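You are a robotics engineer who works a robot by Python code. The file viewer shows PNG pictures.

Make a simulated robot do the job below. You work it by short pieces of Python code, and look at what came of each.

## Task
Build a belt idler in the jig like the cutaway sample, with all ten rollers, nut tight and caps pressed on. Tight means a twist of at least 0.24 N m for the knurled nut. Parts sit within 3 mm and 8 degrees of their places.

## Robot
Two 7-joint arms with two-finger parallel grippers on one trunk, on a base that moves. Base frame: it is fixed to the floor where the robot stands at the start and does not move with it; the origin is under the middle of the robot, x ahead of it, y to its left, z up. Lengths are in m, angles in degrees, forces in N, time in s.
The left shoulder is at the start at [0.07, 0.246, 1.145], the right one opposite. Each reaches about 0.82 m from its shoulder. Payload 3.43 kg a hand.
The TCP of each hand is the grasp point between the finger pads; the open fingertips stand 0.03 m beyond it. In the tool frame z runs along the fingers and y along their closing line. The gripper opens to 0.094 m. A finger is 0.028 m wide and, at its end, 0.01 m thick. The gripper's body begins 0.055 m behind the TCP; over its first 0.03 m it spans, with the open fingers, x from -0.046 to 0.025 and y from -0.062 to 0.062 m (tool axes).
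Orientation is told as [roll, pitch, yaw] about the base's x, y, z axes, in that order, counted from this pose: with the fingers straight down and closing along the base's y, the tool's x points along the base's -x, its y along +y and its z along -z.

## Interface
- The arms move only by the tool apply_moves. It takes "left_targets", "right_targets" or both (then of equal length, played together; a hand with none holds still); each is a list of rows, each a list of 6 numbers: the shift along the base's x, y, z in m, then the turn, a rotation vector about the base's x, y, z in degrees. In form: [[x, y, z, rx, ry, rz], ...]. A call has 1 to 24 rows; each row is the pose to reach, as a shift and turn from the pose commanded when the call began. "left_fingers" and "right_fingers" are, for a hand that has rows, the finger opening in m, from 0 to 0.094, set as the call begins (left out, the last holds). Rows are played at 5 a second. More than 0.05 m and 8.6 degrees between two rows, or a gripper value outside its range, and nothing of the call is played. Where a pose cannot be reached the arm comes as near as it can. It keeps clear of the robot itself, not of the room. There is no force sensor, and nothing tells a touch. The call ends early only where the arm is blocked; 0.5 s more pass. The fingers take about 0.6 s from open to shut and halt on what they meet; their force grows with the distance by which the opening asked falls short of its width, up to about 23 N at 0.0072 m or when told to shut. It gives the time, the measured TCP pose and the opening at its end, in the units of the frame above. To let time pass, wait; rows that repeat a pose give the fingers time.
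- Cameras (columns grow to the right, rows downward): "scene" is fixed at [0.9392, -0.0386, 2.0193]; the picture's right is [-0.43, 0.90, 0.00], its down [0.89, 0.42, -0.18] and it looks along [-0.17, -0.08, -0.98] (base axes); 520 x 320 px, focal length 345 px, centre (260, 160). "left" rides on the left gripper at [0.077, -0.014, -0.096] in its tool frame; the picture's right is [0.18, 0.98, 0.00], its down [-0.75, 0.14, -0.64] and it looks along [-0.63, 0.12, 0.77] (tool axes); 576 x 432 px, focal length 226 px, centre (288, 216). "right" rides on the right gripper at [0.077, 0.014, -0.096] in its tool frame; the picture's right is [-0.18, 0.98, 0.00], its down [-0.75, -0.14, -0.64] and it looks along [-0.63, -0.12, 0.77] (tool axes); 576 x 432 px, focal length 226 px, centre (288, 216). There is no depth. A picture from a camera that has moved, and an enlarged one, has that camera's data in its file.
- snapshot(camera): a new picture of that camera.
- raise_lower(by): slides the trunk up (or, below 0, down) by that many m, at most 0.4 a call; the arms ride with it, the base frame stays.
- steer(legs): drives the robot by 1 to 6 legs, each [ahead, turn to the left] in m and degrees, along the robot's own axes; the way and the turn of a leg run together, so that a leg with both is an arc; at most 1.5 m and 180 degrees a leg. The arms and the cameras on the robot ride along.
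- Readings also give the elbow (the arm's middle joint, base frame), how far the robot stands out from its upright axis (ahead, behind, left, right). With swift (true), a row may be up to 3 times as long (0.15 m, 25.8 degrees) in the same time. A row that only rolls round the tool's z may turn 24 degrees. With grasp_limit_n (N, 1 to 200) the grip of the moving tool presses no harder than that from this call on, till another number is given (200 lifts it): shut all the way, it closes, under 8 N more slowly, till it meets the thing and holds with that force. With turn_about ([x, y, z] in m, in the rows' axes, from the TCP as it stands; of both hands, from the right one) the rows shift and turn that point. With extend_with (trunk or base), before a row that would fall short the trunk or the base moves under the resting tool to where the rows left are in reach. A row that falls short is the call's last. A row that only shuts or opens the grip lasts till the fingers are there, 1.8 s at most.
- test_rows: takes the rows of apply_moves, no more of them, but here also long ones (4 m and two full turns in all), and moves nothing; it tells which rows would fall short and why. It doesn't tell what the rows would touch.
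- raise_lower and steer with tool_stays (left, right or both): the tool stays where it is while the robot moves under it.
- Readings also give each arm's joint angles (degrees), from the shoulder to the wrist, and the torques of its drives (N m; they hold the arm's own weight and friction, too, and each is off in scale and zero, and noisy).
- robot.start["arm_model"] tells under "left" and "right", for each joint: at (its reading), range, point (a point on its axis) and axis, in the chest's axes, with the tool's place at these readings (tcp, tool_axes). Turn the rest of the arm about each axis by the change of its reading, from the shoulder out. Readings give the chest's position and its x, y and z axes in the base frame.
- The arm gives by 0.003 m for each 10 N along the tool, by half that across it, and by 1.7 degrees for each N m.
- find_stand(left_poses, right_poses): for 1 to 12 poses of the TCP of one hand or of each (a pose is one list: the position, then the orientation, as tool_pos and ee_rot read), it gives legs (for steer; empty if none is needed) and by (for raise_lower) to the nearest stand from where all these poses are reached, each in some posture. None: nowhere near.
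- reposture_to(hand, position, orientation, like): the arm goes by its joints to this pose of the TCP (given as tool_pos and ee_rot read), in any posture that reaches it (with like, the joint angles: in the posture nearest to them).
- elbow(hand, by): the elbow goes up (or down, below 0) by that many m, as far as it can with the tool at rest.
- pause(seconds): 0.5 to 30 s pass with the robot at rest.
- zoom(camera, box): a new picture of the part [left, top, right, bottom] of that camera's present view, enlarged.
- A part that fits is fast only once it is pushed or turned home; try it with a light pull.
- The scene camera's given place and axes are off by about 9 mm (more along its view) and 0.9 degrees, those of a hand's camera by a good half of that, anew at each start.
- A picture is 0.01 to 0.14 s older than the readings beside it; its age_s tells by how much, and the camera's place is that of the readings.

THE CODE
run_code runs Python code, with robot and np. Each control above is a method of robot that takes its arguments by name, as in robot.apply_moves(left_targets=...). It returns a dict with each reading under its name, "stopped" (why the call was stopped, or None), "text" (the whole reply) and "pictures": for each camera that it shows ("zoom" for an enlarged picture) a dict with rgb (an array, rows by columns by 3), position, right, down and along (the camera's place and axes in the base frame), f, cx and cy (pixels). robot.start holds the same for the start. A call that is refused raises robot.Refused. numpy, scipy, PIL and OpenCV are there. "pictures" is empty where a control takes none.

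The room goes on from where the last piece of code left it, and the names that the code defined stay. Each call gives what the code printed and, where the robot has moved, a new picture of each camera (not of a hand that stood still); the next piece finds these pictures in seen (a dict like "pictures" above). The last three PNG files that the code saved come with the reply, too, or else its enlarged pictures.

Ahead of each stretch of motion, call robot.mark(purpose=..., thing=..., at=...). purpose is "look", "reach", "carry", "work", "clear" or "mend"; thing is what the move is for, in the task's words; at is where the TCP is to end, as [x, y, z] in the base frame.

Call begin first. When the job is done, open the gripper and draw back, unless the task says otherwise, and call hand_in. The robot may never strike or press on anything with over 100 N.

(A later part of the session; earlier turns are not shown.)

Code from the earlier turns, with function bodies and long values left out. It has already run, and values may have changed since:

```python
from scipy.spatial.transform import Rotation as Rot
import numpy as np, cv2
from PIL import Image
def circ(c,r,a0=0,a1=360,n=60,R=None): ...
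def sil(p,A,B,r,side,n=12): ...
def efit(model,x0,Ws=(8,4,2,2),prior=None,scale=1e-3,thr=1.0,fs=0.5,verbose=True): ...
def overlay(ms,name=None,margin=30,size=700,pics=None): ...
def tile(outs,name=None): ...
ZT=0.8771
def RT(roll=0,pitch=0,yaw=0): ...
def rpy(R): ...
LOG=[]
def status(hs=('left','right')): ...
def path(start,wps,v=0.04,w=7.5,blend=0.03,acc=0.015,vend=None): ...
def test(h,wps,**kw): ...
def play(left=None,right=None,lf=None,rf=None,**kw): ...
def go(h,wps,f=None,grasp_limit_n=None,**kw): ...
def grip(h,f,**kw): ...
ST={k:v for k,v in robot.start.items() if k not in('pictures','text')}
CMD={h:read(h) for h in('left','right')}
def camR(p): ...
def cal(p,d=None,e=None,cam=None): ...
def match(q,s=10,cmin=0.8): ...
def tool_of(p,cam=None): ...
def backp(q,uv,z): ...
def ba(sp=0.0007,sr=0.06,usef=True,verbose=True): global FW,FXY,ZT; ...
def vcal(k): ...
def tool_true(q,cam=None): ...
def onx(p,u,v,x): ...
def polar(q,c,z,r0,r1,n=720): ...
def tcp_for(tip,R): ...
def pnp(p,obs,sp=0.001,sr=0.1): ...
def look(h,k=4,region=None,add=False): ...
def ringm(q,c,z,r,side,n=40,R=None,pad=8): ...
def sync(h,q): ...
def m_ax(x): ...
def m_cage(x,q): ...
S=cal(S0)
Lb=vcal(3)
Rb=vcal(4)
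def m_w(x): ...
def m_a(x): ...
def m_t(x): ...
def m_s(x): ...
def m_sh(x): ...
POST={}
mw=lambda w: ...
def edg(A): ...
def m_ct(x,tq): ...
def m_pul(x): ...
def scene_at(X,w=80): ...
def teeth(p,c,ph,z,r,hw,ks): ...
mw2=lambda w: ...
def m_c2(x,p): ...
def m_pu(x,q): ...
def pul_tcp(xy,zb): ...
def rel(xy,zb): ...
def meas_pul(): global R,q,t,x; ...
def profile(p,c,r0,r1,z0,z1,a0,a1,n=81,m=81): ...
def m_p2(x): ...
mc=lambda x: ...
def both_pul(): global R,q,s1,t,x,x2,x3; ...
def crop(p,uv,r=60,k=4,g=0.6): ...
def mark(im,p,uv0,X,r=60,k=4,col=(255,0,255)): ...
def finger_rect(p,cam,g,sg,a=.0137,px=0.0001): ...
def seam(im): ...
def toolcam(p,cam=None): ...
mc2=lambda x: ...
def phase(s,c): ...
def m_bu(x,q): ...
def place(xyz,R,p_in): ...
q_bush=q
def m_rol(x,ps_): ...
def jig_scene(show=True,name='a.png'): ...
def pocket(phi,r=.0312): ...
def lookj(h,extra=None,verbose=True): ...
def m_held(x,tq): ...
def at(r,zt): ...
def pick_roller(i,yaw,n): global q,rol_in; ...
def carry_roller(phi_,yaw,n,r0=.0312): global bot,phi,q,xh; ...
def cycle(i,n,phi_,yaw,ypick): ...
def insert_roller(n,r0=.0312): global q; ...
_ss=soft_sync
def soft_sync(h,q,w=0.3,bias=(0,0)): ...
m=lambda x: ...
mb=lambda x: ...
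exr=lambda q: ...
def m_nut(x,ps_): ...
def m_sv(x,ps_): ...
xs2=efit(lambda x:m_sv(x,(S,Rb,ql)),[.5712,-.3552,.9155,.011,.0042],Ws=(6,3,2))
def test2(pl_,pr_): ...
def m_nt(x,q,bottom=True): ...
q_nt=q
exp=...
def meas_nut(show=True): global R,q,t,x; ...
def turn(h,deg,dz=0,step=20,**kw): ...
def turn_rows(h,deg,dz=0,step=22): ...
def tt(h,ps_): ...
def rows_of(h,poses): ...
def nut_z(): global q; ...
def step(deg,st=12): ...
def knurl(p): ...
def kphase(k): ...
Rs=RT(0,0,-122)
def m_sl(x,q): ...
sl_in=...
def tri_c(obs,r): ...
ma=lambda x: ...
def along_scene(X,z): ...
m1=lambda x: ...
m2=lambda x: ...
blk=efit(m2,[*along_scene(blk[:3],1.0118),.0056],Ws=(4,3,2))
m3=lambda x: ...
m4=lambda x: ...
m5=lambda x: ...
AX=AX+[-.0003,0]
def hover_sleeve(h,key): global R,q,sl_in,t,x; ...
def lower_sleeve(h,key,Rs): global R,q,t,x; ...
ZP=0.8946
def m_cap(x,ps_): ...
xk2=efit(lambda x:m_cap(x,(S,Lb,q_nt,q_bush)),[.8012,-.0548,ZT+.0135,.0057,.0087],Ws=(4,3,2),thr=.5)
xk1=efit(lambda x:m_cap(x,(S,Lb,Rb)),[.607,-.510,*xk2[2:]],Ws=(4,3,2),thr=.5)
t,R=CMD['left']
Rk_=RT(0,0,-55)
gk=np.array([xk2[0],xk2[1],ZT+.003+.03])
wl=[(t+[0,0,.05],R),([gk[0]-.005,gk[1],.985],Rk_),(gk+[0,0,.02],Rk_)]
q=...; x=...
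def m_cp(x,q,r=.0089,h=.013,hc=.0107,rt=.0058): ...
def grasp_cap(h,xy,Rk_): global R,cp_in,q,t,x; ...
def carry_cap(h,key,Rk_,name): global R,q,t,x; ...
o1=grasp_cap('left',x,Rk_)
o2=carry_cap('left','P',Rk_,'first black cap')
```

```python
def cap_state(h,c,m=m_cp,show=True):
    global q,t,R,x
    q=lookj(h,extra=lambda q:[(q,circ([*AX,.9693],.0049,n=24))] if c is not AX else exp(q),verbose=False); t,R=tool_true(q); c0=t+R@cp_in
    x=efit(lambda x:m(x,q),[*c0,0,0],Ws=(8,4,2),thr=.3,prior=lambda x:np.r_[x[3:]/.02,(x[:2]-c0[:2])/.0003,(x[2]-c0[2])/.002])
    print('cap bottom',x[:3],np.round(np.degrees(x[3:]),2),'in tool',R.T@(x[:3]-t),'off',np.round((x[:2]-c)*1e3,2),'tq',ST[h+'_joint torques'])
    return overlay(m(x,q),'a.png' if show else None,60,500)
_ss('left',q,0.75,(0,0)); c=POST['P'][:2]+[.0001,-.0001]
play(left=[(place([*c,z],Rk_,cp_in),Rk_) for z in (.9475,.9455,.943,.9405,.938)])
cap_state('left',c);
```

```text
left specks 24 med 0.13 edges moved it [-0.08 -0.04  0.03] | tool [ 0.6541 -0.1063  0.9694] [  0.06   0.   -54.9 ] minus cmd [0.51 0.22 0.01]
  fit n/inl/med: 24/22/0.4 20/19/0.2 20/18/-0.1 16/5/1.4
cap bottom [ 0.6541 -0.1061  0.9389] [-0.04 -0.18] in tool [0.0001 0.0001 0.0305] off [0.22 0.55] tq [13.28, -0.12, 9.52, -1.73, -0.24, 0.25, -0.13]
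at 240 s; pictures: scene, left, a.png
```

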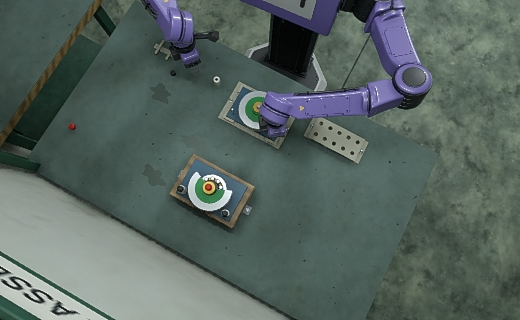

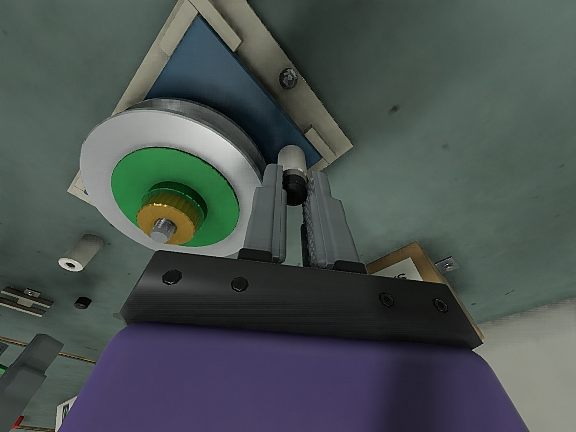

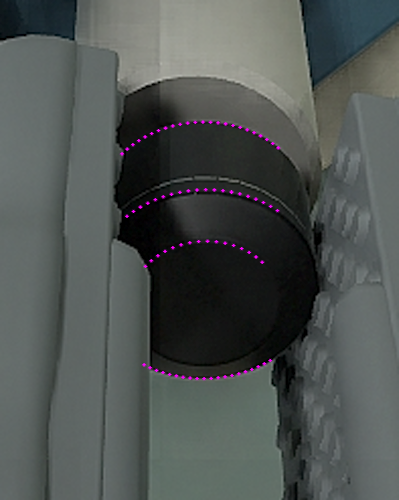

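```python
robot.mark(purpose='work',thing='first black cap',at=place([*c,.934],Rk_,cp_in).tolist())
play(left=[(place([*c,z],Rk_,cp_in),Rk_) for z in (.9355,.933,.931,.9295)]); status(['left'])
cap_state('left',c);
```

```text
left pos [ 0.6514 -0.1071  0.9646] rot [0.4, -0.1, -54.9] gap 0.0172 | read-cmd mm [-2.2 -0.6  3.7] deg [ 0.15 -0.38  0.1 ]
   q [104.3, 40.2, 76.2, 105.0, -50.1, -99.9, 37.0] tq [10.11, -1.75, 6.06, -1.11, 0.1, 0.63, -0.02] elbow [0.4666, 0.1713, 1.1919]
   clock 240.7 chest [0.1736, -0.2515, 1.1389] base [0.1749, -0.249, 1.9]
left specks 20 med 0.14 edges moved it [-0.1  -0.07  0.05] | tool [ 0.654  -0.1065  0.965 ] [  0.25  -0.15 -54.9 ] minus cmd [0.41 0.05 4.11]
  fit n/inl/med: 24/23/0.3 20/20/0.3 20/18/-0.1 16/7/1.3
cap bottom [ 0.6541 -0.1063  0.9346] [-0.22 -0.23] in tool [0.0001 0.     0.0304] off [0.18 0.38] tq [10.11, -1.75, 6.06, -1.11, 0.1, 0.63, -0.02]
at 241 s; pictures: scene, left, a.png
```

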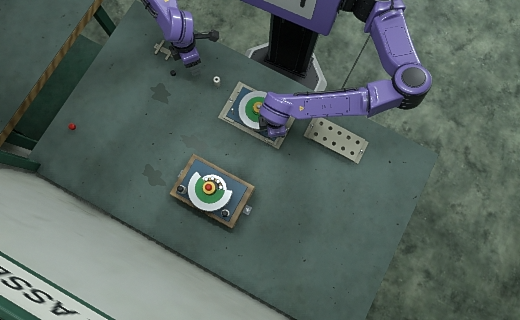

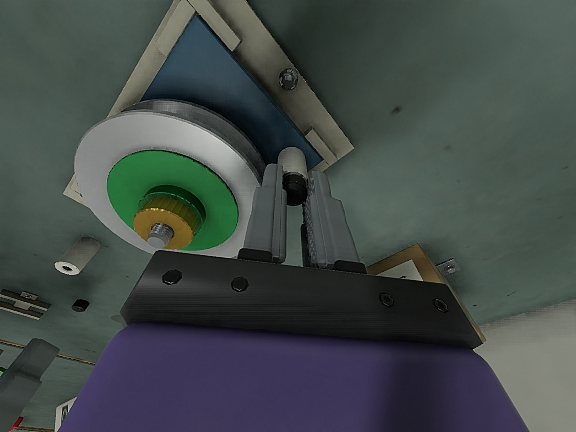

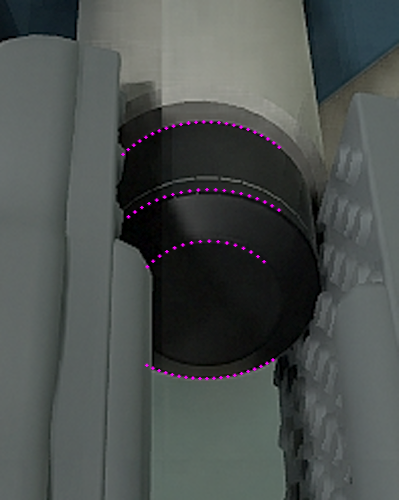

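```python
play(left=[(place([*c,z],Rk_,cp_in),Rk_) for z in (.9275,.9258)])
o1=cap_state('left',c,show=False)
play(left=[(place([*c,z],Rk_,cp_in),Rk_) for z in (.930,.934,.9362)])
o2=cap_state('left',c,show=False); tile([o1,o2],'a.png');
```

```text
left specks 22 med 0.18 edges moved it [-0.09 -0.04  0.03] | tool [ 0.6539 -0.1066  0.9651] [  0.46  -0.23 -54.92] minus cmd [ 0.27 -0.04  7.91]
  fit n/inl/med: 24/23/0.4 20/20/0.2 20/18/-0.2 16/8/1.0
cap bottom [ 0.6541 -0.1064  0.9346] [-0.37 -0.17] in tool [0.0001 0.     0.0305] off [0.17 0.31] tq [6.1, -1.21, 3.34, -0.25, 0.17, 0.71, -0.07]
left specks 20 med 0.19 edges moved it [-0.11 -0.06  0.06] | tool [ 0.6538 -0.1064  0.9651] [  0.18  -0.05 -54.94] minus cmd [ 0.24  0.07 -2.49]
  fit n/inl/med: 24/23/0.5 20/20/0.3 20/19/-0.1 15/6/1.3
cap bottom [ 0.6538 -0.1062  0.9352] [ 0.16 -0.06] in tool [0.0002 0.0001 0.0299] off [-0.06  0.48] tq [14.79, 0.28, 10.68, -1.01, 0.47, 0.37, -0.05]
at 242 s; pictures: scene, a.png
```

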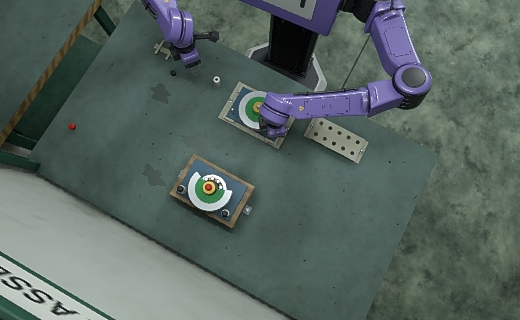

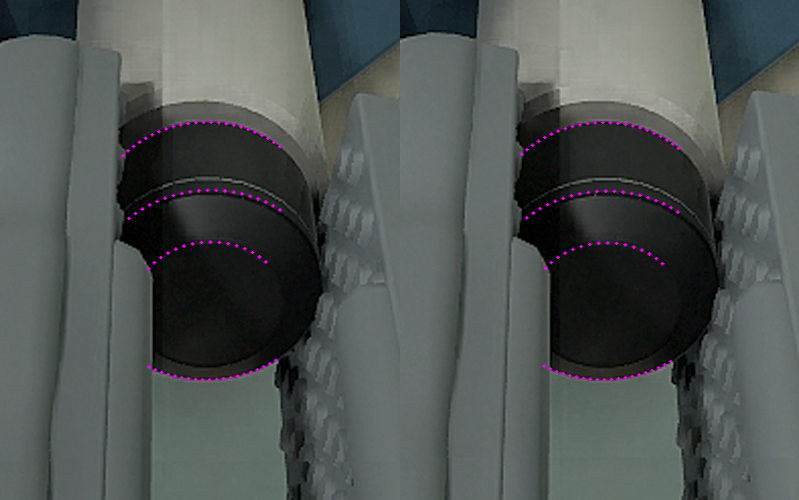

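```python
robot.mark(purpose='clear',thing='first black cap',at=[.68,.01,1.03])
grip('left',0.032)
q=lookj('left',extra=lambda q:[(q,circ([*AX,.9693],.0049,n=24))],verbose=False); sync('left',q); t,R=CMD['left']
x=efit(lambda x:m_cp(x,q),[*c,.934,0,0],Ws=(6,3,2),thr=.3,prior=lambda x:np.r_[x[3:]/.02,(x[:2]-c)/.0002]); print('cap released',x[:3],np.degrees(x[3:]))
qr=look('right'); sync('right',qr)
Rs=RT(0,0,-62.6); gs=np.array([xs2[0],xs2[1],ZT+.0385-.012+.03])
wl=[(t+[0,0,.045],R),([.68,.01,1.03],RT(0,0,-65))]; wr=[([gs[0],gs[1],.985],Rs),(gs,Rs)]
pl_=path(CMD['left'],wl,blend=.02,acc=.01,vend=.01); pr_=[CMD['right']]*2+path(CMD['right'],wr,blend=.014,acc=.01,vend=.005)
if 'every row' in test2(pl_,pr_):
    robot.mark(purpose='reach',thing='second sleeve (right hand); the left hand clears the jig',at=gs.tolist())
    play(left=pl_,right=pr_,rf=.036); status()
    q=look('right'); t,R=tool_true(q); e=R.T@(np.r_[xs2[:2],ZT]-t); print('sleeve foot in tool',e)
    if abs(e[0])<.003 and abs(e[1])<.003:
        grip('right',0.0); print(ST['right_finger_gap'])
        q=look('right'); t,R=tool_true(q)
        x=efit(lambda x:m_sl(x,q),[t[0],t[1],ZT,0,0],Ws=(8,4,2),prior=lambda x:np.r_[x[3:]/.005,(x[2]-ZT)/.0001]);print(x[:3],np.degrees(x[3:]),R.T@(x[:3]-t))
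        sl_in=R.T@(x[:3]-t); q_sl=q
        overlay(m_sl(x,q),'a.png',60,500)
```

```text
left specks 23 med 0.12 edges moved it [-0.06 -0.02  0.01] | tool [ 0.6539 -0.1067  0.9675] [ -0.29   0.01 -54.94] minus cmd [ 0.32 -0.21 -0.08]
  fit n/inl/med: 24/24/0.1 20/20/0.3 20/0/2.0 16/12/-0.1
cap released [ 0.6539 -0.1064  0.9353] [-1.6957 -1.6776]
right specks 35 med 0.12 e [-0.5   0.16  0.3  -0.08  0.05 -0.12] sd [0.06 0.11 0.1  0.02 0.01 0.01]
   tool [ 0.5792 -0.4299  0.9991] [  0.17   0.18 -40.03] minus cmd [-0.77  0.06 -0.89] [ 0.25  0.03 -0.03]
12 rows: every row is in reach
left pos [0.6783 0.0082 1.0296] rot [0.3, 0.0, -65.1] gap 0.0323 | read-cmd mm [-1.7 -1.8 -0.4] deg [ 0.13 -0.27 -0.1 ]
   q [107.8, 53.7, 80.7, 100.2, -41.6, -113.9, 16.4] tq [13.06, -1.59, 9.5, -1.33, -0.13, 0.1, -0.04] elbow [0.416, 0.2177, 1.1962]
right pos [ 0.5701 -0.3549  0.9351] rot [-0.3, -0.1, -62.8] gap 0.036 | read-cmd mm [-0.9  0.1  0.4] deg [-0.23  0.22 -0.2 ]
   q [121.4, 38.5, 55.9, 123.8, 81.9, 78.7, -62.8] tq [12.16, -1.11, 6.5, -1.85, -0.16, -0.01, 0.0] elbow [0.4704, -0.6494, 1.2539]
   clock 245.8 chest [0.1739, -0.251, 1.1414] base [0.1749, -0.249, 1.8]
right specks 13 med 0.06 e [ 0.55 -0.04 -0.03  0.02  0.03 -0.01] sd [0.13 0.19 0.14 0.05 0.02 0.02]
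   tool [ 0.5725 -0.3548  0.9356] [ -0.32  -0.13 -62.76] minus cmd [1.55 0.29 0.92] [-0.27  0.23 -0.16]
sleeve foot in tool [ 0.0006 -0.0012  0.0574]
0.021
right specks 15 med 0.11 e [ 0.2   1.67 -0.02 -0.11  0.15 -0.01] sd [0.13 0.21 0.16 0.06 0.02 0.02]
   tool [ 0.5724 -0.3547  0.9351] [  0.09  -0.19 -62.76] minus cmd [1.36 0.35 0.4 ] [-0.12 -0.17 -0.16]
  fit n/inl/med: 23/14/-0.6 24/21/-0.1 20/20/-0.4 19/19/0.3
[ 0.5725 -0.3545  0.8782] [ 0.0212 -0.5069] [0.0003 0.0001 0.0569]
at 246 s; pictures: scene, right, left, a.png
```

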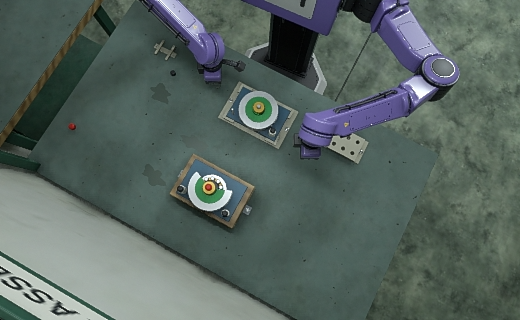

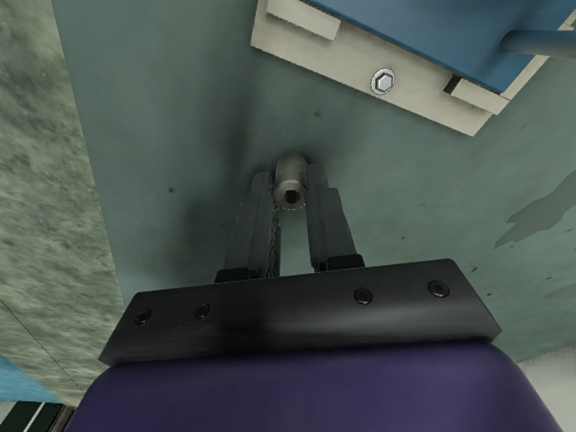

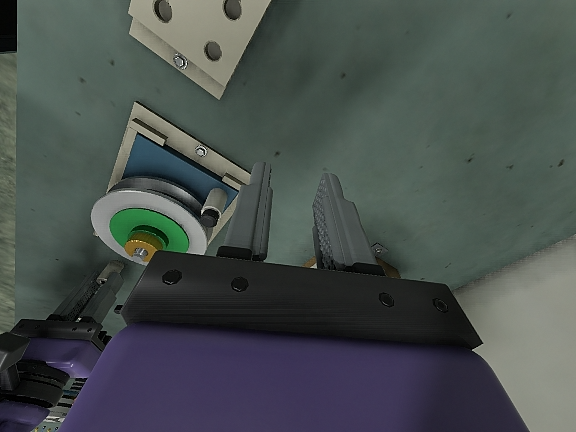

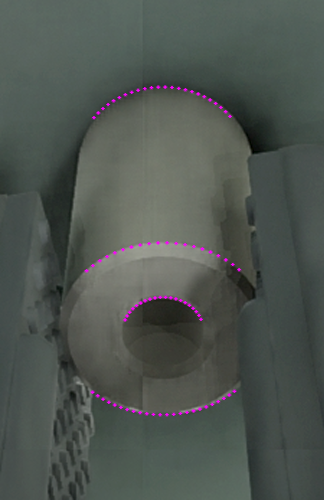

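```python
ql=look('left'); s1=scene_at([*AX,0.92],86)
def m_capv(x,ps_,r=.0089,h=.013,hc=.0107,rt=.0058):
    o=[]
    for p in ps_:
        o+=[(p,circ(x[:3],rt,n=24))] if p['position'][2]>2 else [ringm(p,x,x[2]-h+.0004,r,'near',pad=25,n=16),ringm(p,x,x[2]-h+hc,r,'near',pad=25,n=16)]+[(p,sil(p,[*x[:2],x[2]-h+.002],[*x[:2],x[2]-h+.009],r,sd,6)) for sd in(-1,1)]
    return o
y=efit(lambda x:m_capv(x,(s1,ql)),[*POST['P'][:2],.947],Ws=(5,3,2),thr=.3); print('cap P top',y)
y2=efit(lambda x:m_capv(x,(S,Lb)),[*blk[:2],1.012],Ws=(5,3,2),thr=.3); print('sample cap top',y2,y2[2]-.065)
o1=overlay(m_capv(y,(ql,)),None,50,500);o2=overlay(m_capv(y2,(Lb,)),None,50,500)
sync('right',q_sl); t,R=CMD['right']; PP=POST['M'][:2]
wr=[(t+[0,0,.092],Rs),(place([*PP,.972],Rs,sl_in),Rs),(place([*PP,.9475],Rs,sl_in),Rs)]
if 'every row' in test('right',wr+[(place([*PP,.896],Rs,sl_in),Rs)],blend=.014):
    robot.mark(purpose='carry',thing='second sleeve',at=place([*PP,.8955],Rs,sl_in).tolist())
    go('right',wr,blend=.014,acc=.011,vend=.005); status(['right'])
    hover_sleeve('right','M')
tile([o1,o2,np.array(Image.open('a.png'))],'a.png');
```

```text
left specks 33 med 0.12 e [ 1.44  1.96  0.23  0.01  0.04 -0.02] sd [0.1  0.06 0.07 0.01 0.01 0.01]
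   tool [0.6805 0.0091 1.0299] [  0.33  -0.05 -65.26] minus cmd [ 0.51 -0.92 -0.12] [ 0.1  -0.32 -0.26]
  fit n/inl/med: 24/24/-0.0 16/16/0.1 16/2/-1.6 6/6/-0.0 6/6/0.6
cap P top [ 0.6542 -0.1065  0.9474]
  fit n/inl/med: 24/14/0.4 16/15/0.3 16/14/-0.7 6/6/0.2 6/6/-0.3
sample cap top [ 0.952  -0.1196  1.0148] 0.949844328880914
right 9 rows: every row is in reach
right pos [ 0.6458 -0.2561  1.0054] rot [-0.1, -0.1, -62.2] gap 0.021 | read-cmd mm [-2.8 -1.3  1. ] deg [-0.13  0.04  0.4 ]
   q [120.2, 18.0, 64.8, 95.6, 92.3, 88.4, -74.8] tq [15.04, 2.15, 6.98, -3.19, -0.15, -0.04, 0.01] elbow [0.5062, -0.5493, 1.2724]
   clock 249.0 chest [0.174, -0.2509, 1.1414] base [0.1749, -0.249, 1.8]
  fit n/inl/med: 15/7/0.8
right specks 21 med 0.08 edges moved it [-0.11 -0.06  0.02] | tool [ 0.6489 -0.2561  1.0055] [ -0.18  -0.1  -62.26] minus cmd [ 0.35 -1.22  1.11]
  fit n/inl/med: 24/24/-0.0 24/12/-1.1 20/18/-0.6 20/20/0.0
  fit n/inl/med: 10/10/-0.3 10/10/0.2 12/12/0.0
sleeve [ 0.6491 -0.2559  0.9485] [ 0.09 -0.73] in tool [0.0001 0.0004 0.0571] off [ 0.573  -1.4264] post seen off [-0.4355  0.1335]
at 249 s; pictures: scene, right, a.png
```

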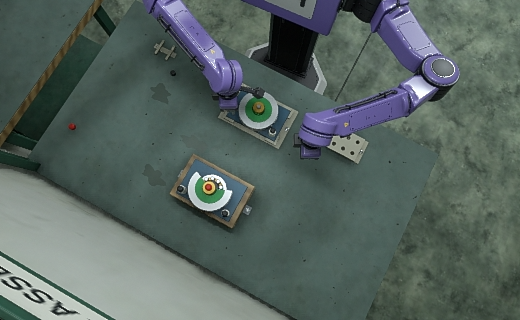

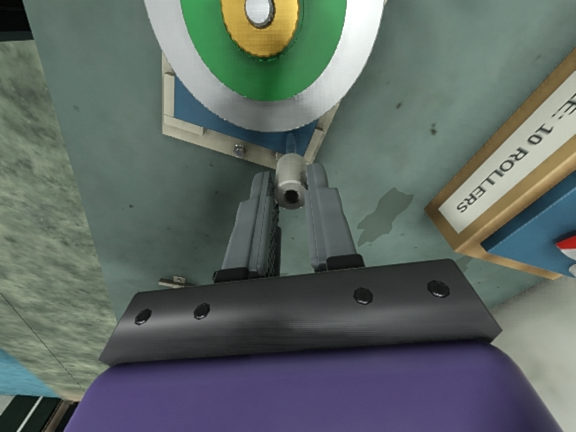

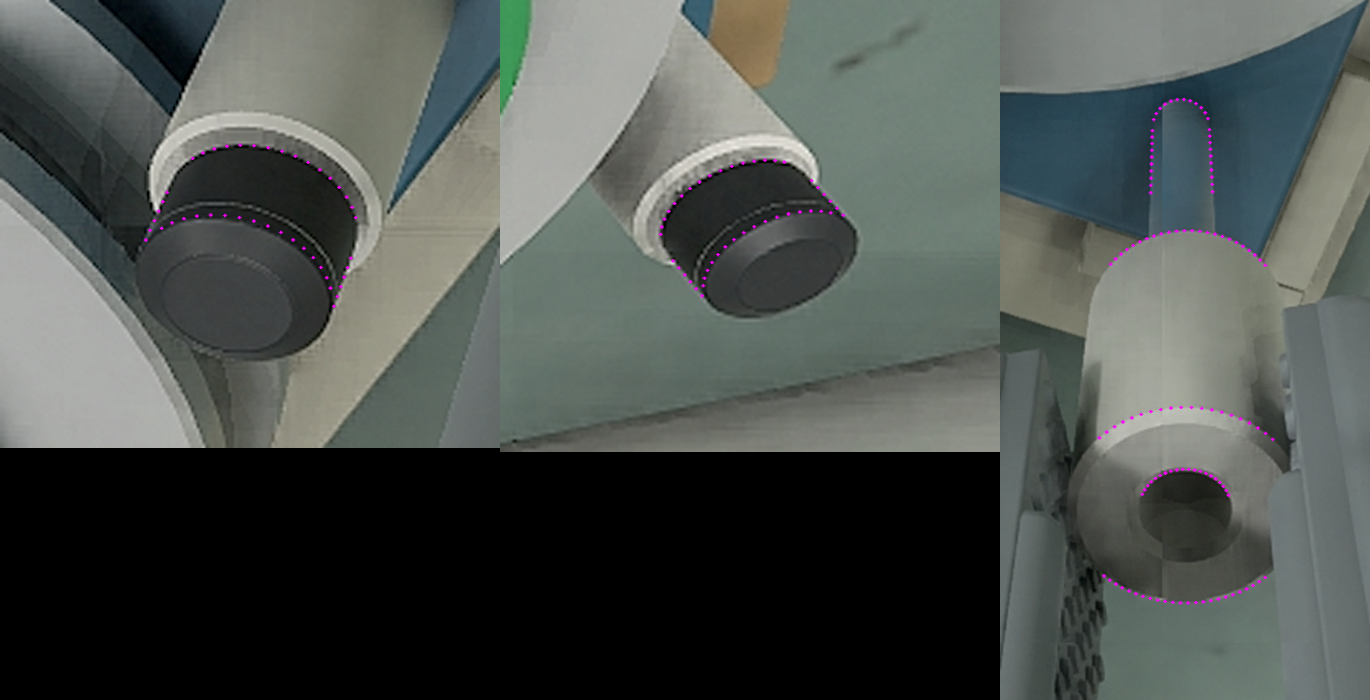

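```python
POST['M'][:2]+=[-.00015,-.00015]
lower_sleeve('right','M',Rs)
```

```text
right pos [ 0.6465 -0.2558  0.9526] rot [0.0, 0.5, -62.7] gap 0.021 | read-cmd mm [-1.9 -0.8  0.2] deg [ 0.44  0.23 -0.1 ]
   q [114.7, 17.3, 62.7, 96.4, 89.6, 82.3, -70.0] tq [14.89, 0.9, 6.74, -3.33, -0.18, -0.16, -0.02] elbow [0.519, -0.5457, 1.2471]
   clock 251.2 chest [0.1738, -0.251, 1.1414] base [0.1749, -0.249, 1.8]
  fit n/inl/med: 4/2/0.8
right specks 14 med 0.11 edges moved it [-0.   -0.02  0.  ] | tool [ 0.6487 -0.2548  0.9521] [ -0.2    0.34 -62.78] minus cmd [ 0.24  0.24 -0.33]
  fit n/inl/med: 0/0/0.0 24/16/-0.6 20/13/0.4 19/19/-0.1
sleeve [ 0.6483 -0.2542  0.8948] [0.64 0.02] in tool [0.0003 0.0001 0.0573] off [-0.082   0.4865]
  fit n/inl/med: 4/4/0.1
right specks 15 med 0.11 edges moved it [ 0.02  0.01 -0.01] | tool [ 0.6489 -0.2545  0.9517] [ -0.17   0.3  -62.77] minus cmd [ 0.45  0.46 -0.71]
  fit n/inl/med: 0/0/0.0 24/14/0.3 20/13/0.5 20/20/-0.0
released [ 0.6485 -0.2544  0.8946]
at 252 s; pictures: scene, right, a.png
```

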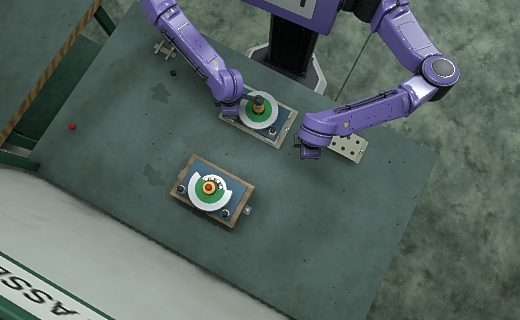

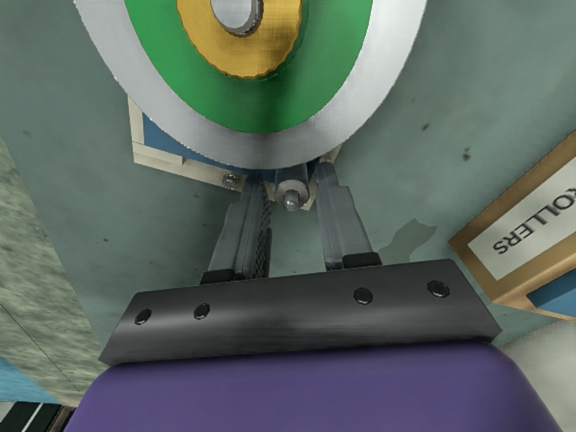

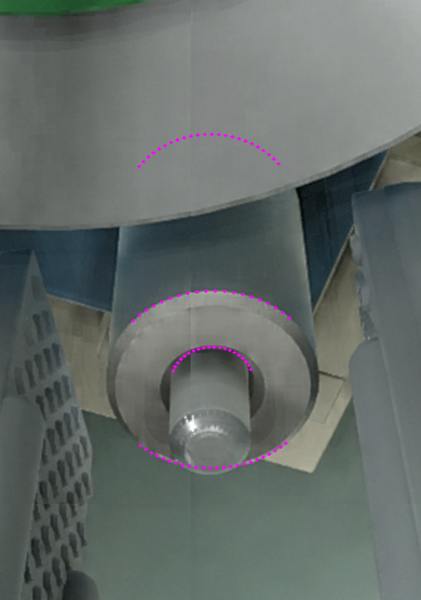

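```python
sync('right',q); t,R=CMD['right']; Rk_=RT(0,0,-62.6); gk=np.array([xk1[0],xk1[1],ZT+.003+.03])
wr=[(t+[0,0,.05],R),([gk[0]+.002,gk[1]+.01,.97],Rk_),(gk+[0,0,.02],Rk_)]
if 'every row' in test('right',wr+[(gk,Rk_)],blend=.016):
    robot.mark(purpose='reach',thing='second black cap',at=gk.tolist())
    go('right',wr,blend=.016,acc=.011,vend=.006)
    q=look('right')
    x=efit(lambda x:m_cap([*x,*xk2[2:]],(q,)),xk1[:2],Ws=(6,3,2),thr=.5);print('cap',x)
    assert np.linalg.norm(x-xk1[:2])<.0015
    o1=grasp_cap('right',x,Rk_)
    assert .015<ST['right_finger_gap']<.019
    o2=carry_cap('right','M',Rk_,'second black cap')
    tile([o1,o2],'a.png');
```

```text
right 11 rows: every row is in reach
right specks 17 med 0.08 e [ 1.5   0.97 -1.18 -0.07  0.14 -0.05] sd [0.1  0.12 0.11 0.03 0.01 0.02]
   tool [ 0.6061 -0.511   0.931 ] [  0.15  -0.13 -62.7 ] minus cmd [-0.83 -1.17 -0.25] [-0.05 -0.19 -0.1 ]
  fit n/inl/med: 24/9/-0.7 20/20/0.1 6/5/-0.1 6/3/-0.9
cap [ 0.6069 -0.5099]
right pos [ 0.6048 -0.5102  0.9117] rot [0.3, 0.0, -62.7] gap 0.0171 | read-cmd mm [-2.1 -0.3  0.5] deg [ 0.14 -0.27 -0.1 ]
   q [128.8, 63.4, 40.0, 122.6, 72.9, 82.1, -88.3] tq [10.55, -4.7, 6.89, -1.21, -0.04, 0.02, 0.01] elbow [0.3866, -0.7393, 1.2174]
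   clock 256.7 chest [0.1739, -0.251, 1.1414] base [0.1749, -0.249, 1.8]
right specks 13 med 0.12 e [ 1.44  0.92 -0.12  0.01  0.08 -0.04] sd [0.12 0.14 0.14 0.05 0.02 0.03]
   tool [ 0.6064 -0.5097  0.9108] [  0.14  -0.17 -62.74] minus cmd [-0.54  0.19 -0.43] [-0.08 -0.2  -0.14]
  fit n/inl/med: 23/22/0.1 20/20/0.5 20/19/0.1 16/10/0.6
[ 0.6065 -0.5101  0.8782] [-0.2339 -0.0854] [-0.0003 -0.0001  0.0325]
right 12 rows: every row is in reach
right pos [ 0.6464 -0.2546  0.982 ] rot [0.0, 0.2, -62.3] gap 0.017 | read-cmd mm [-2.  -0.3  2. ] deg [0.18 0.09 0.3 ]
   q [118.0, 17.4, 63.7, 96.1, 91.4, 85.2, -72.6] tq [14.73, 1.54, 7.17, -3.46, -0.13, 0.02, -0.03] elbow [0.511, -0.5474, 1.2643]
   clock 260.0 chest [0.1739, -0.2509, 1.1414] base [0.1749, -0.249, 1.8]
  fit n/inl/med: 6/2/0.8
right specks 19 med 0.11 edges moved it [-0.   -0.02  0.  ] | tool [ 0.6488 -0.254   0.9815] [ -0.07   0.04 -62.26] minus cmd [0.39 0.35 1.43]
  fit n/inl/med: 24/24/0.1 20/20/0.7 20/18/-0.0 16/7/1.3
  fit n/inl/med: 20/20/0.0 1/0/1.1
cap [ 0.6488 -0.2543  0.9491] [-0.42 -0.19] in tool [-0.0004 -0.0001  0.0324] off [0.4319 0.3225] sleeve seen off [0.1825 0.492 ]
at 260 s; pictures: scene, right, a.png
```

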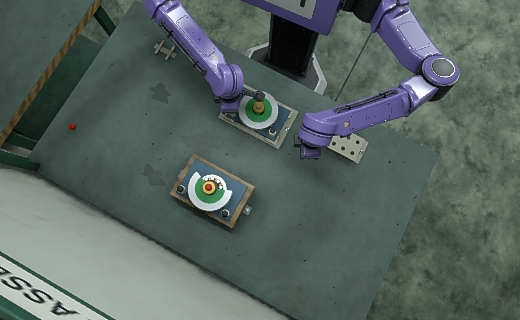

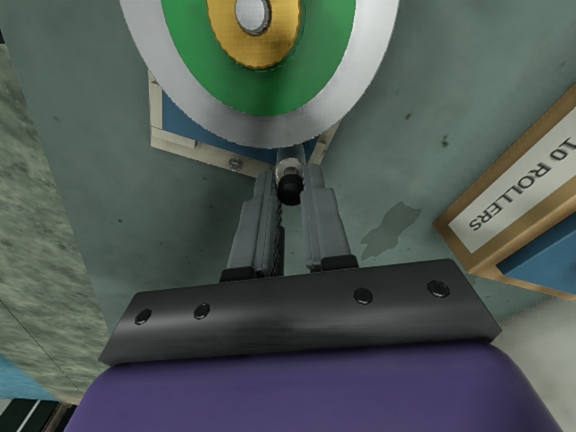

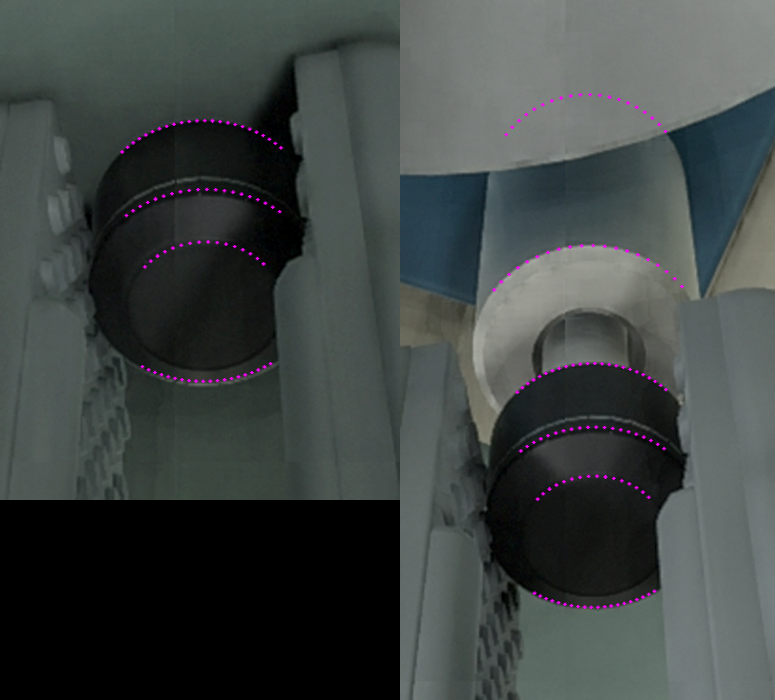

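```python
_ss('right',q,0.6,(0,0)); c=POST['M'][:2]+[.0001,.0002]
play(right=[(place([*c,z],Rk_,cp_in),Rk_) for z in (.947,.944,.941,.938)])
o1=cap_state('right',c,show=False)
assert (t+R@cp_in)[2]<.9395
robot.mark(purpose='work',thing='second black cap',at=place([*c,.934],Rk_,cp_in).tolist())
play(right=[(place([*c,z],Rk_,cp_in),Rk_) for z in (.935,.932,.929,.927,.9258)])
o2=cap_state('right',c,show=False); z1=t[2]
play(right=[(place([*c,z],Rk_,cp_in),Rk_) for z in (.930,.934,.9368)])
o3=cap_state('right',c,show=False); print('rise under pull mm',(t[2]-z1)*1e3); tile([o1,o2,o3],'a.png');
```

```text
right specks 17 med 0.11 edges moved it [-0.03 -0.03  0.01] | tool [ 0.6482 -0.2538  0.9705] [ -0.06   0.03 -62.74] minus cmd [-0.27  0.31 -0.07]
  fit n/inl/med: 23/21/-0.1 20/20/0.2 20/20/0.3 15/8/-0.7
cap bottom [ 0.6481 -0.2538  0.9391] [-3.55 -0.9 ] in tool [-0.     -0.      0.0314] off [-0.36  0.62] tq [15.25, 1.04, 7.39, -2.85, -0.06, 0.01, -0.02]
right specks 17 med 0.12 edges moved it [-0.08 -0.05  0.02] | tool [ 0.6481 -0.2539  0.9663] [  0.3   -0.02 -62.8 ] minus cmd [-0.41  0.2   7.94]
  fit n/inl/med: 24/24/-0.1 20/20/0.1 20/20/0.3 15/11/-0.5
cap bottom [ 0.6482 -0.254   0.9348] [-3.65 -1.24] in tool [-0.0001 -0.      0.0314] off [-0.25  0.48] tq [7.27, -1.34, 2.48, -0.36, 0.08, -0.33, 0.06]
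right specks 17 med 0.11 edges moved it [ 0.06  0.04 -0.01] | tool [ 0.6483 -0.2539  0.966 ] [ -0.1    0.05 -62.79] minus cmd [-0.17  0.21 -3.3 ]
  fit n/inl/med: 24/24/-0.2 20/20/0.1 20/20/0.3 16/11/-0.6
cap bottom [ 0.6483 -0.2541  0.9354] [-3.9 -0.9] in tool [-0.0002 -0.      0.0306] off [-0.18  0.35] tq [17.77, 1.52, 8.56, -5.14, -0.36, -0.3, -0.12]
rise under pull mm -0.239197925451351
at 263 s; pictures: scene, right, a.png
```

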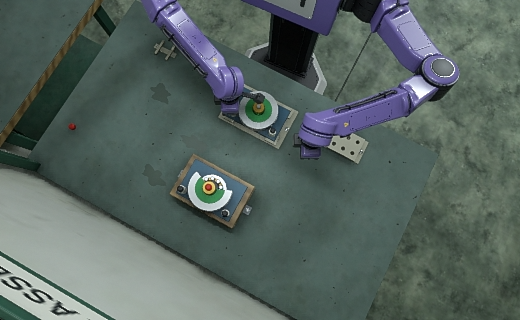

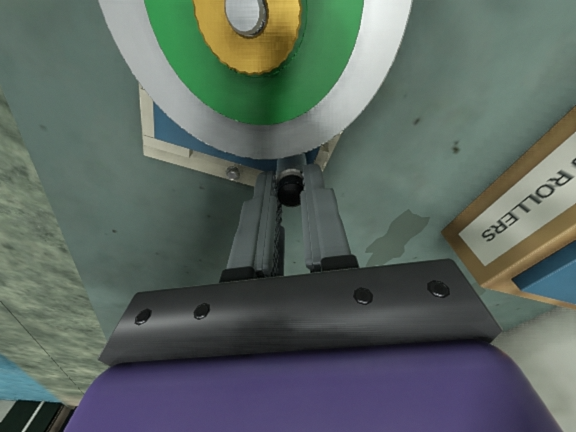

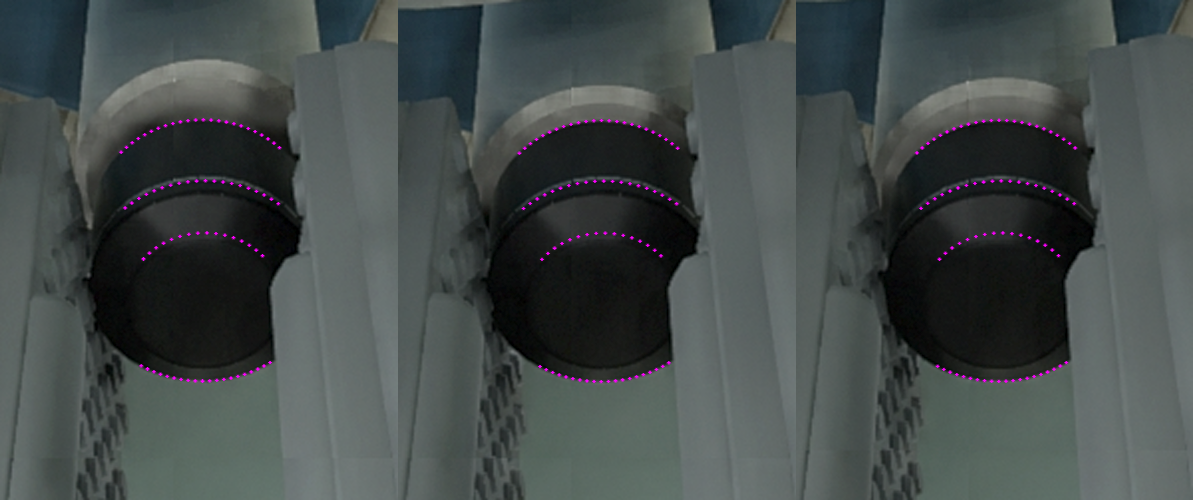

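```python
print([s['right_tool_pos'] for _,s,_ in LOG[-3:]])
robot.mark(purpose='clear',thing='second black cap',at=(CMD['right'][0]+[0,0,.04]).tolist())
grip('right',0.034)
q=lookj('right',extra=lambda q:[(q,circ([*AX,.9693],.0049,n=24))],verbose=False); ql=look('left')
def m_capw(x,p,r=.0089,h=.013): return [ringm(p,x,x[2]-h+.0004,r,'near',pad=25,n=16),ringm(p,x,x[2]-.0023,r,'far',pad=25,n=16)]+[(p,sil(p,[*x[:2],x[2]-h+.002],[*x[:2],x[2]-h+.009],r,sd,6)) for sd in(-1,1)]
y=efit(lambda x:m_capw(x,q),[*c,.947],Ws=(5,3,2),thr=.3,prior=lambda x:(x[:2]-c)/.0001); print('cap M top',y)
y2=efit(lambda x:m_capw(x,ql),[*POST['P'][:2],.947],Ws=(5,3,2),thr=.3,prior=lambda x:(x[:2]-POST['P'][:2])/.0002); print('cap P top',y2)
tile([overlay(m_capw(y,q),None,60,600),overlay(m_capw(y,ql),None,60,600)],'a.png')
m=lambda x,ps_: sum([[(p,circ(x[:3],x[3],n=20)),ringm(p,x,ZT+.0005,x[4],'near',pad=20,n=20),ringm(p,x,x[5],x[4],'far',pad=20,n=20)] for p in ps_],[])
xr=efit(lambda x:m(x,(S,)),[.9265,-.7175,ZT+.0165,.0056,.0098,ZT+.013],Ws=(4,3,2),thr=.3,prior=lambda x:[(x[2]-ZT-.0165)/.001,(x[2]-x[5]-.0035)/.0005]);print('red',xr)
```

```text
[[0.6454, -0.2538, 0.9708], [0.6453, -0.2536, 0.9663], [0.6454, -0.2538, 0.9662]]
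right specks 17 med 0.13 edges moved it [ 0.09  0.04 -0.02] | tool [ 0.6496 -0.2531  0.9692] [ -0.25   0.08 -62.8 ] minus cmd [ 1.09  1.03 -0.13]
left specks 42 med 0.15 e [ 1.49  2.05  0.37  0.01  0.04 -0.01] sd [0.1  0.06 0.07 0.01 0.01 0.01]
   tool [0.6805 0.0094 1.0301] [  0.33  -0.05 -65.25] minus cmd [ 0.47 -0.63  0.12] [ 0.09 -0.32 -0.25]
  fit n/inl/med: 16/16/0.4 16/16/0.3 6/6/-0.1 6/5/0.3
cap M top [ 0.6484 -0.2544  0.9475]
  fit n/inl/med: 16/16/0.1 16/13/0.4 6/6/-0.5 6/6/0.2
cap P top [ 0.6541 -0.1065  0.9473]
  fit n/inl/med: 19/11/0.2 20/20/0.0 20/20/-0.0
red [ 0.9253 -0.7178  0.8949  0.0058  0.0094  0.8912]
at 264 s; pictures: scene, right, a.png
```

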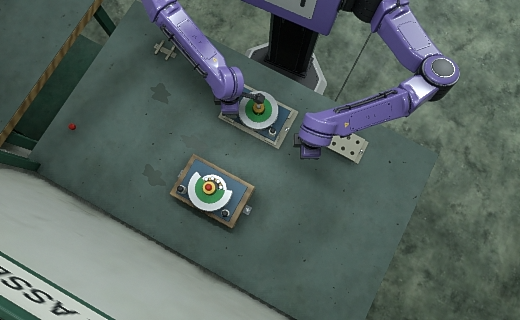

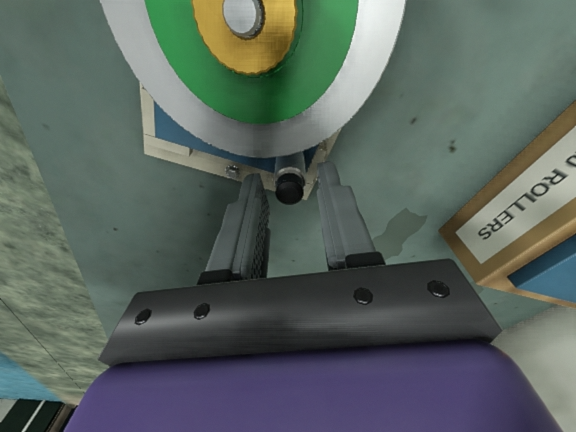

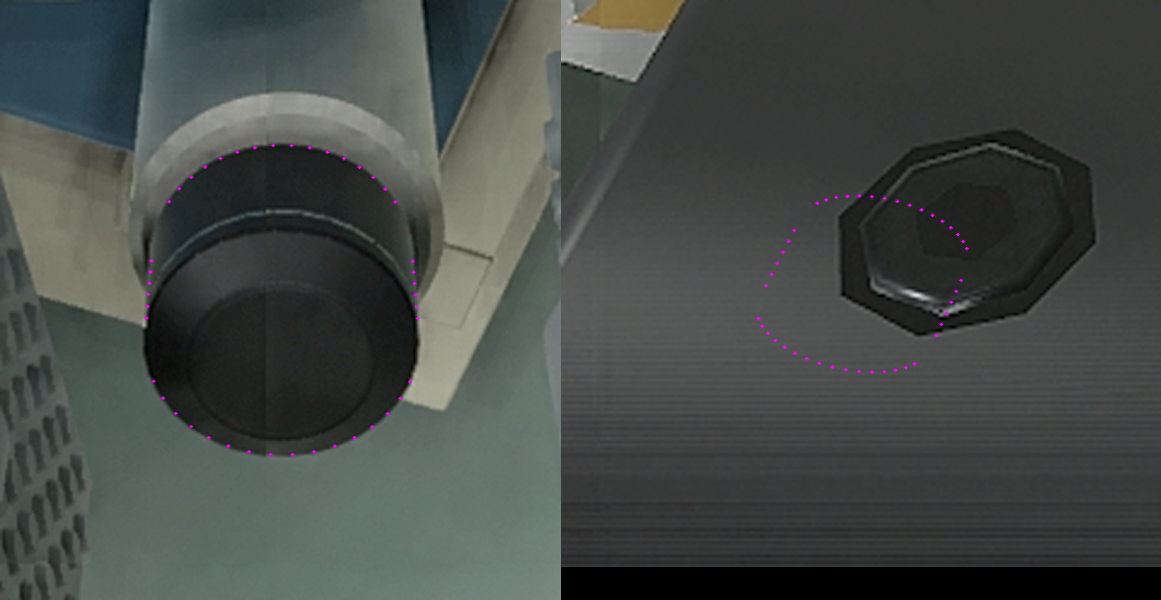

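```python
status()
print(xr, AX)
from PIL import Image
p=robot.snapshot(camera='scene')['pictures']['scene']
Image.fromarray(p['rgb']).resize((1560,960),Image.LANCZOS).save('s.png')
```

```text
left pos [0.6781 0.0091 1.0306] rot [0.3, 0.0, -65.2] gap 0.0323 | read-cmd mm [-1.9 -0.9  0.6] deg [ 0.13 -0.27 -0.2 ]
   q [107.8, 53.7, 80.7, 100.2, -41.6, -113.9, 16.4] tq [13.02, -0.93, 9.93, -1.24, -0.02, 0.19, -0.05] elbow [0.4171, 0.2186, 1.1954]
right pos [ 0.6472 -0.2543  0.969 ] rot [-0.3, 0.1, -62.8] gap 0.0341 | read-cmd mm [-1.3 -0.2 -0.3] deg [-0.05  0.31 -0.2 ]
   q [116.7, 17.0, 63.2, 95.8, 90.9, 84.1, -71.4] tq [15.64, 1.2, 6.81, -3.4, -0.14, 0.12, -0.05] elbow [0.5118, -0.5469, 1.2582]
   clock 264.0 chest [0.1747, -0.2503, 1.1417] base [0.1749, -0.249, 1.9]
[ 0.9253 -0.7178  0.8949  0.0058  0.0094  0.8912] [ 0.6089 -0.1789]
at 264 s; pictures: s.png
```

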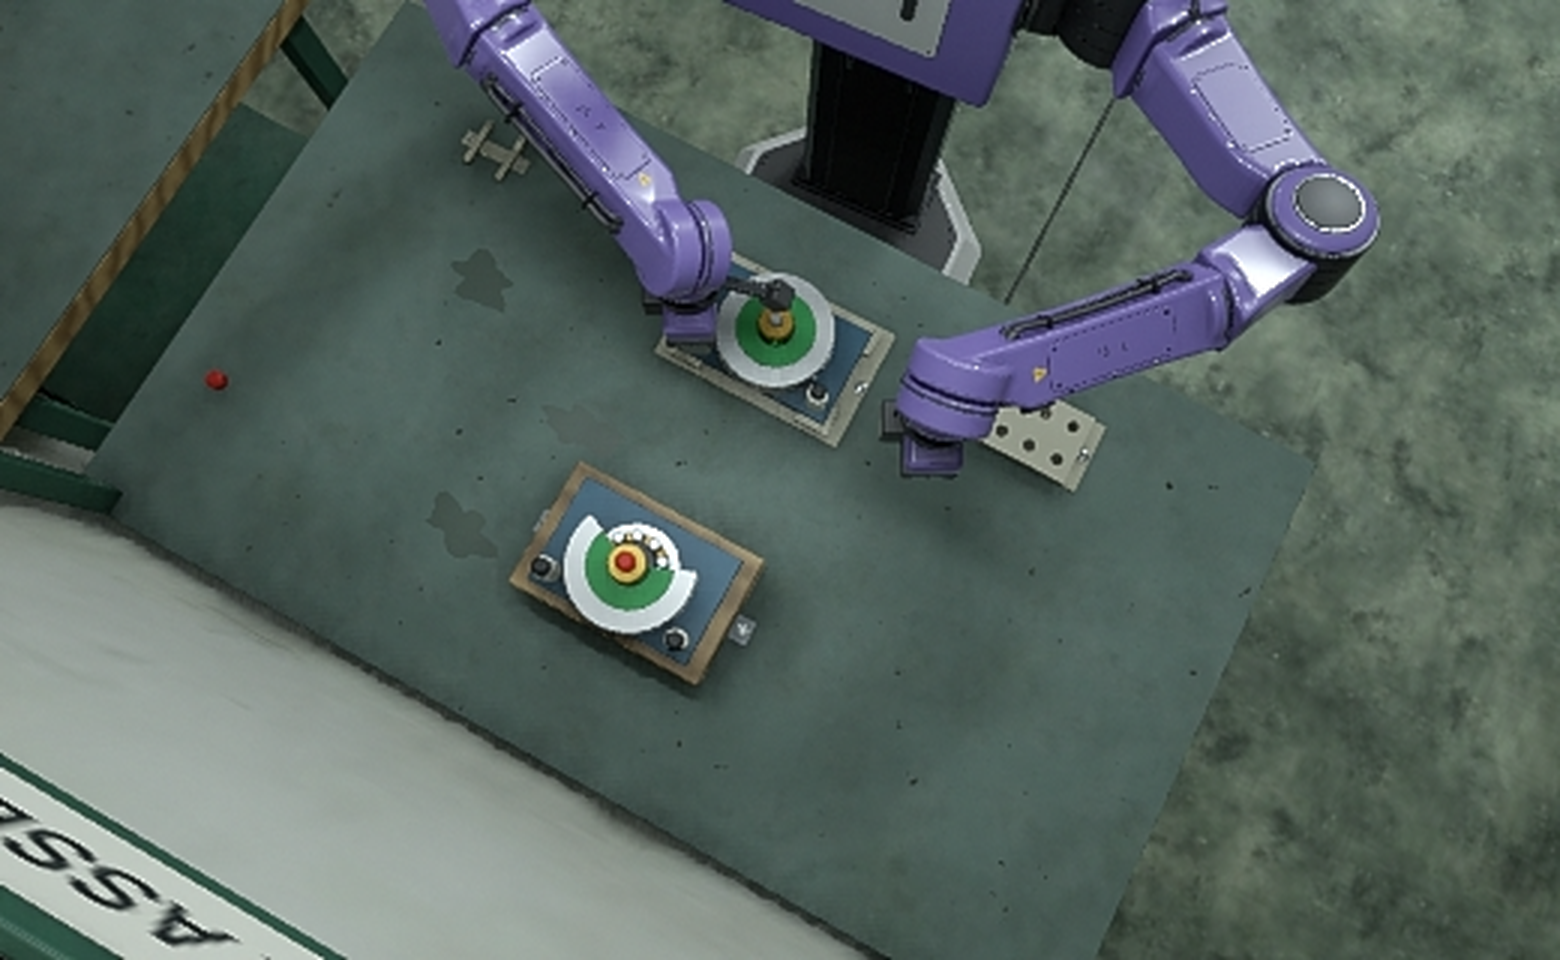

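```python
sync('right',q); print(CMD['right'][0],rpy(CMD['right'][1]))
B=np.array([0.175,-0.25,0])
def virt(p,R,th):
    Q=Rot.from_euler('z',-th,degrees=True).as_matrix(); return (B+Q@(np.array(p)-B),Q@R)
def tr(h,poses):
    p0,R0=CMD[h]; rows=[[*(p-p0),*np.degrees(Rot.from_matrix(R@R0.T).as_rotvec())] for p,R in poses]
    r=robot.test_rows(**{h+'_targets':[[float(v) for v in r_] for r_ in rows]}); return r['text']
up=(CMD['right'][0]+[0,0,.06],CMD['right'][1])
for th,tilt,yaw in [(0,35,-38),(20,20,-45),(20,15,-45),(25,15,-45),(25,10,-45),(30,10,-45),(30,5,-45),(35,0,-45)]:
    R=RT(0,-tilt,yaw); g=tcp_for([*xr[:2],ZT+.006],R); s=tcp_for([*AX,.966],R)
    P=[up]+[virt(p,R,th) for p in (g+[-.1,.05,.08],g+[0,0,.025],g,g+[0,0,.05],[.72,-.45,1.04],s+[0,0,.03],s-[0,0,.008])]
    print(th,tilt,yaw,tr('right',P)[:700]); print()
```

```text
[ 0.6496 -0.2531  0.9692] [ -0.2463   0.0772 -62.7981]
0 35 -38 every row is in reach

20 20 -45 every row is in reach

20 15 -45 every row is in reach

25 15 -45 every row is in reach

25 10 -45 every row is in reach

30 10 -45 every row is in reach

30 5 -45 right hand would fall short: row 3, 4, 5 (row 3: joint 7 at its end (1 is at the shoulder); short by 0.009 m and 0.0 degrees; another posture of the arm reaches the last pose; with extend_with the robot looks for a place from which the rows are in reach)

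35 0 -45 right hand would fall short: row 3, 4, 5 (row 3: joint 3, 7 at its end (1 is at the shoulder); short by 0.05 m and 0.0 degrees; another posture of the arm reaches the last pose; with extend_with the robot looks for a place from which the rows are in reach)
at 264 s; pictures: scene
```

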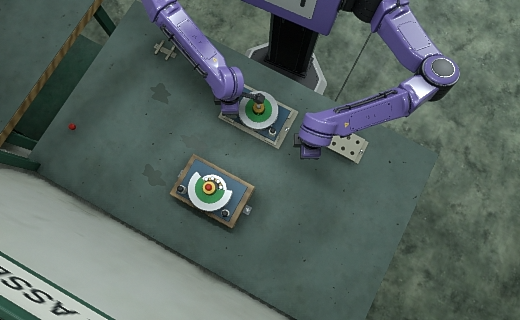

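```python
for th,tilt,yaw,ex in [(24,15,-48,0),(24,15,-48,.012),(22,15,-48,.008),(24,15,-53,.012),(24,12,-48,.008)]:
    R=RT(0,-tilt,yaw); g=tcp_for([xr[0]+ex*.9,xr[1]-ex*.43,ZT+.006],R); s=tcp_for([*AX,.966],R)
    P=[up]+[virt(p,R,th) for p in ([.81,-.63,.99],g+[0,0,.025],g,g+[0,0,.05],[.72,-.45,1.04],s+[0,0,.03],s-[0,0,.008])]
    print(th,tilt,yaw,ex,tr('right',P)[:400])
Rr=RT(0,-15,-48); print(Rr[:,2], tcp_for([*xr[:2],ZT+.006],Rr))
c0,R0=CMD['right']
for mid in ([.81,-.63,.99],[.83,-.645,.985],[.84,-.655,.98]):
    print(mid); print(test('right',[(c0+[0,0,.05],R0),(np.array(mid),Rr)],blend=.025))
Image.fromarray(p['rgb']).save('s.png')
```

```text
24 15 -48 0 every row is in reach
24 15 -48 0.012 every row is in reach
22 15 -48 0.008 every row is in reach
24 15 -53 0.012 every row is in reach
24 12 -48 0.008 every row is in reach
[ 0.1732 -0.1923 -0.9659] [ 0.9201 -0.712   0.9132]
[0.81, -0.63, 0.99]
right 14 rows: every row is in reach
every row is in reach
[0.83, -0.645, 0.985]
right 14 rows: every row is in reach
every row is in reach
[0.84, -0.655, 0.98]
right 14 rows: every row is in reach
every row is in reach
at 264 s; pictures: scene, s.png
```

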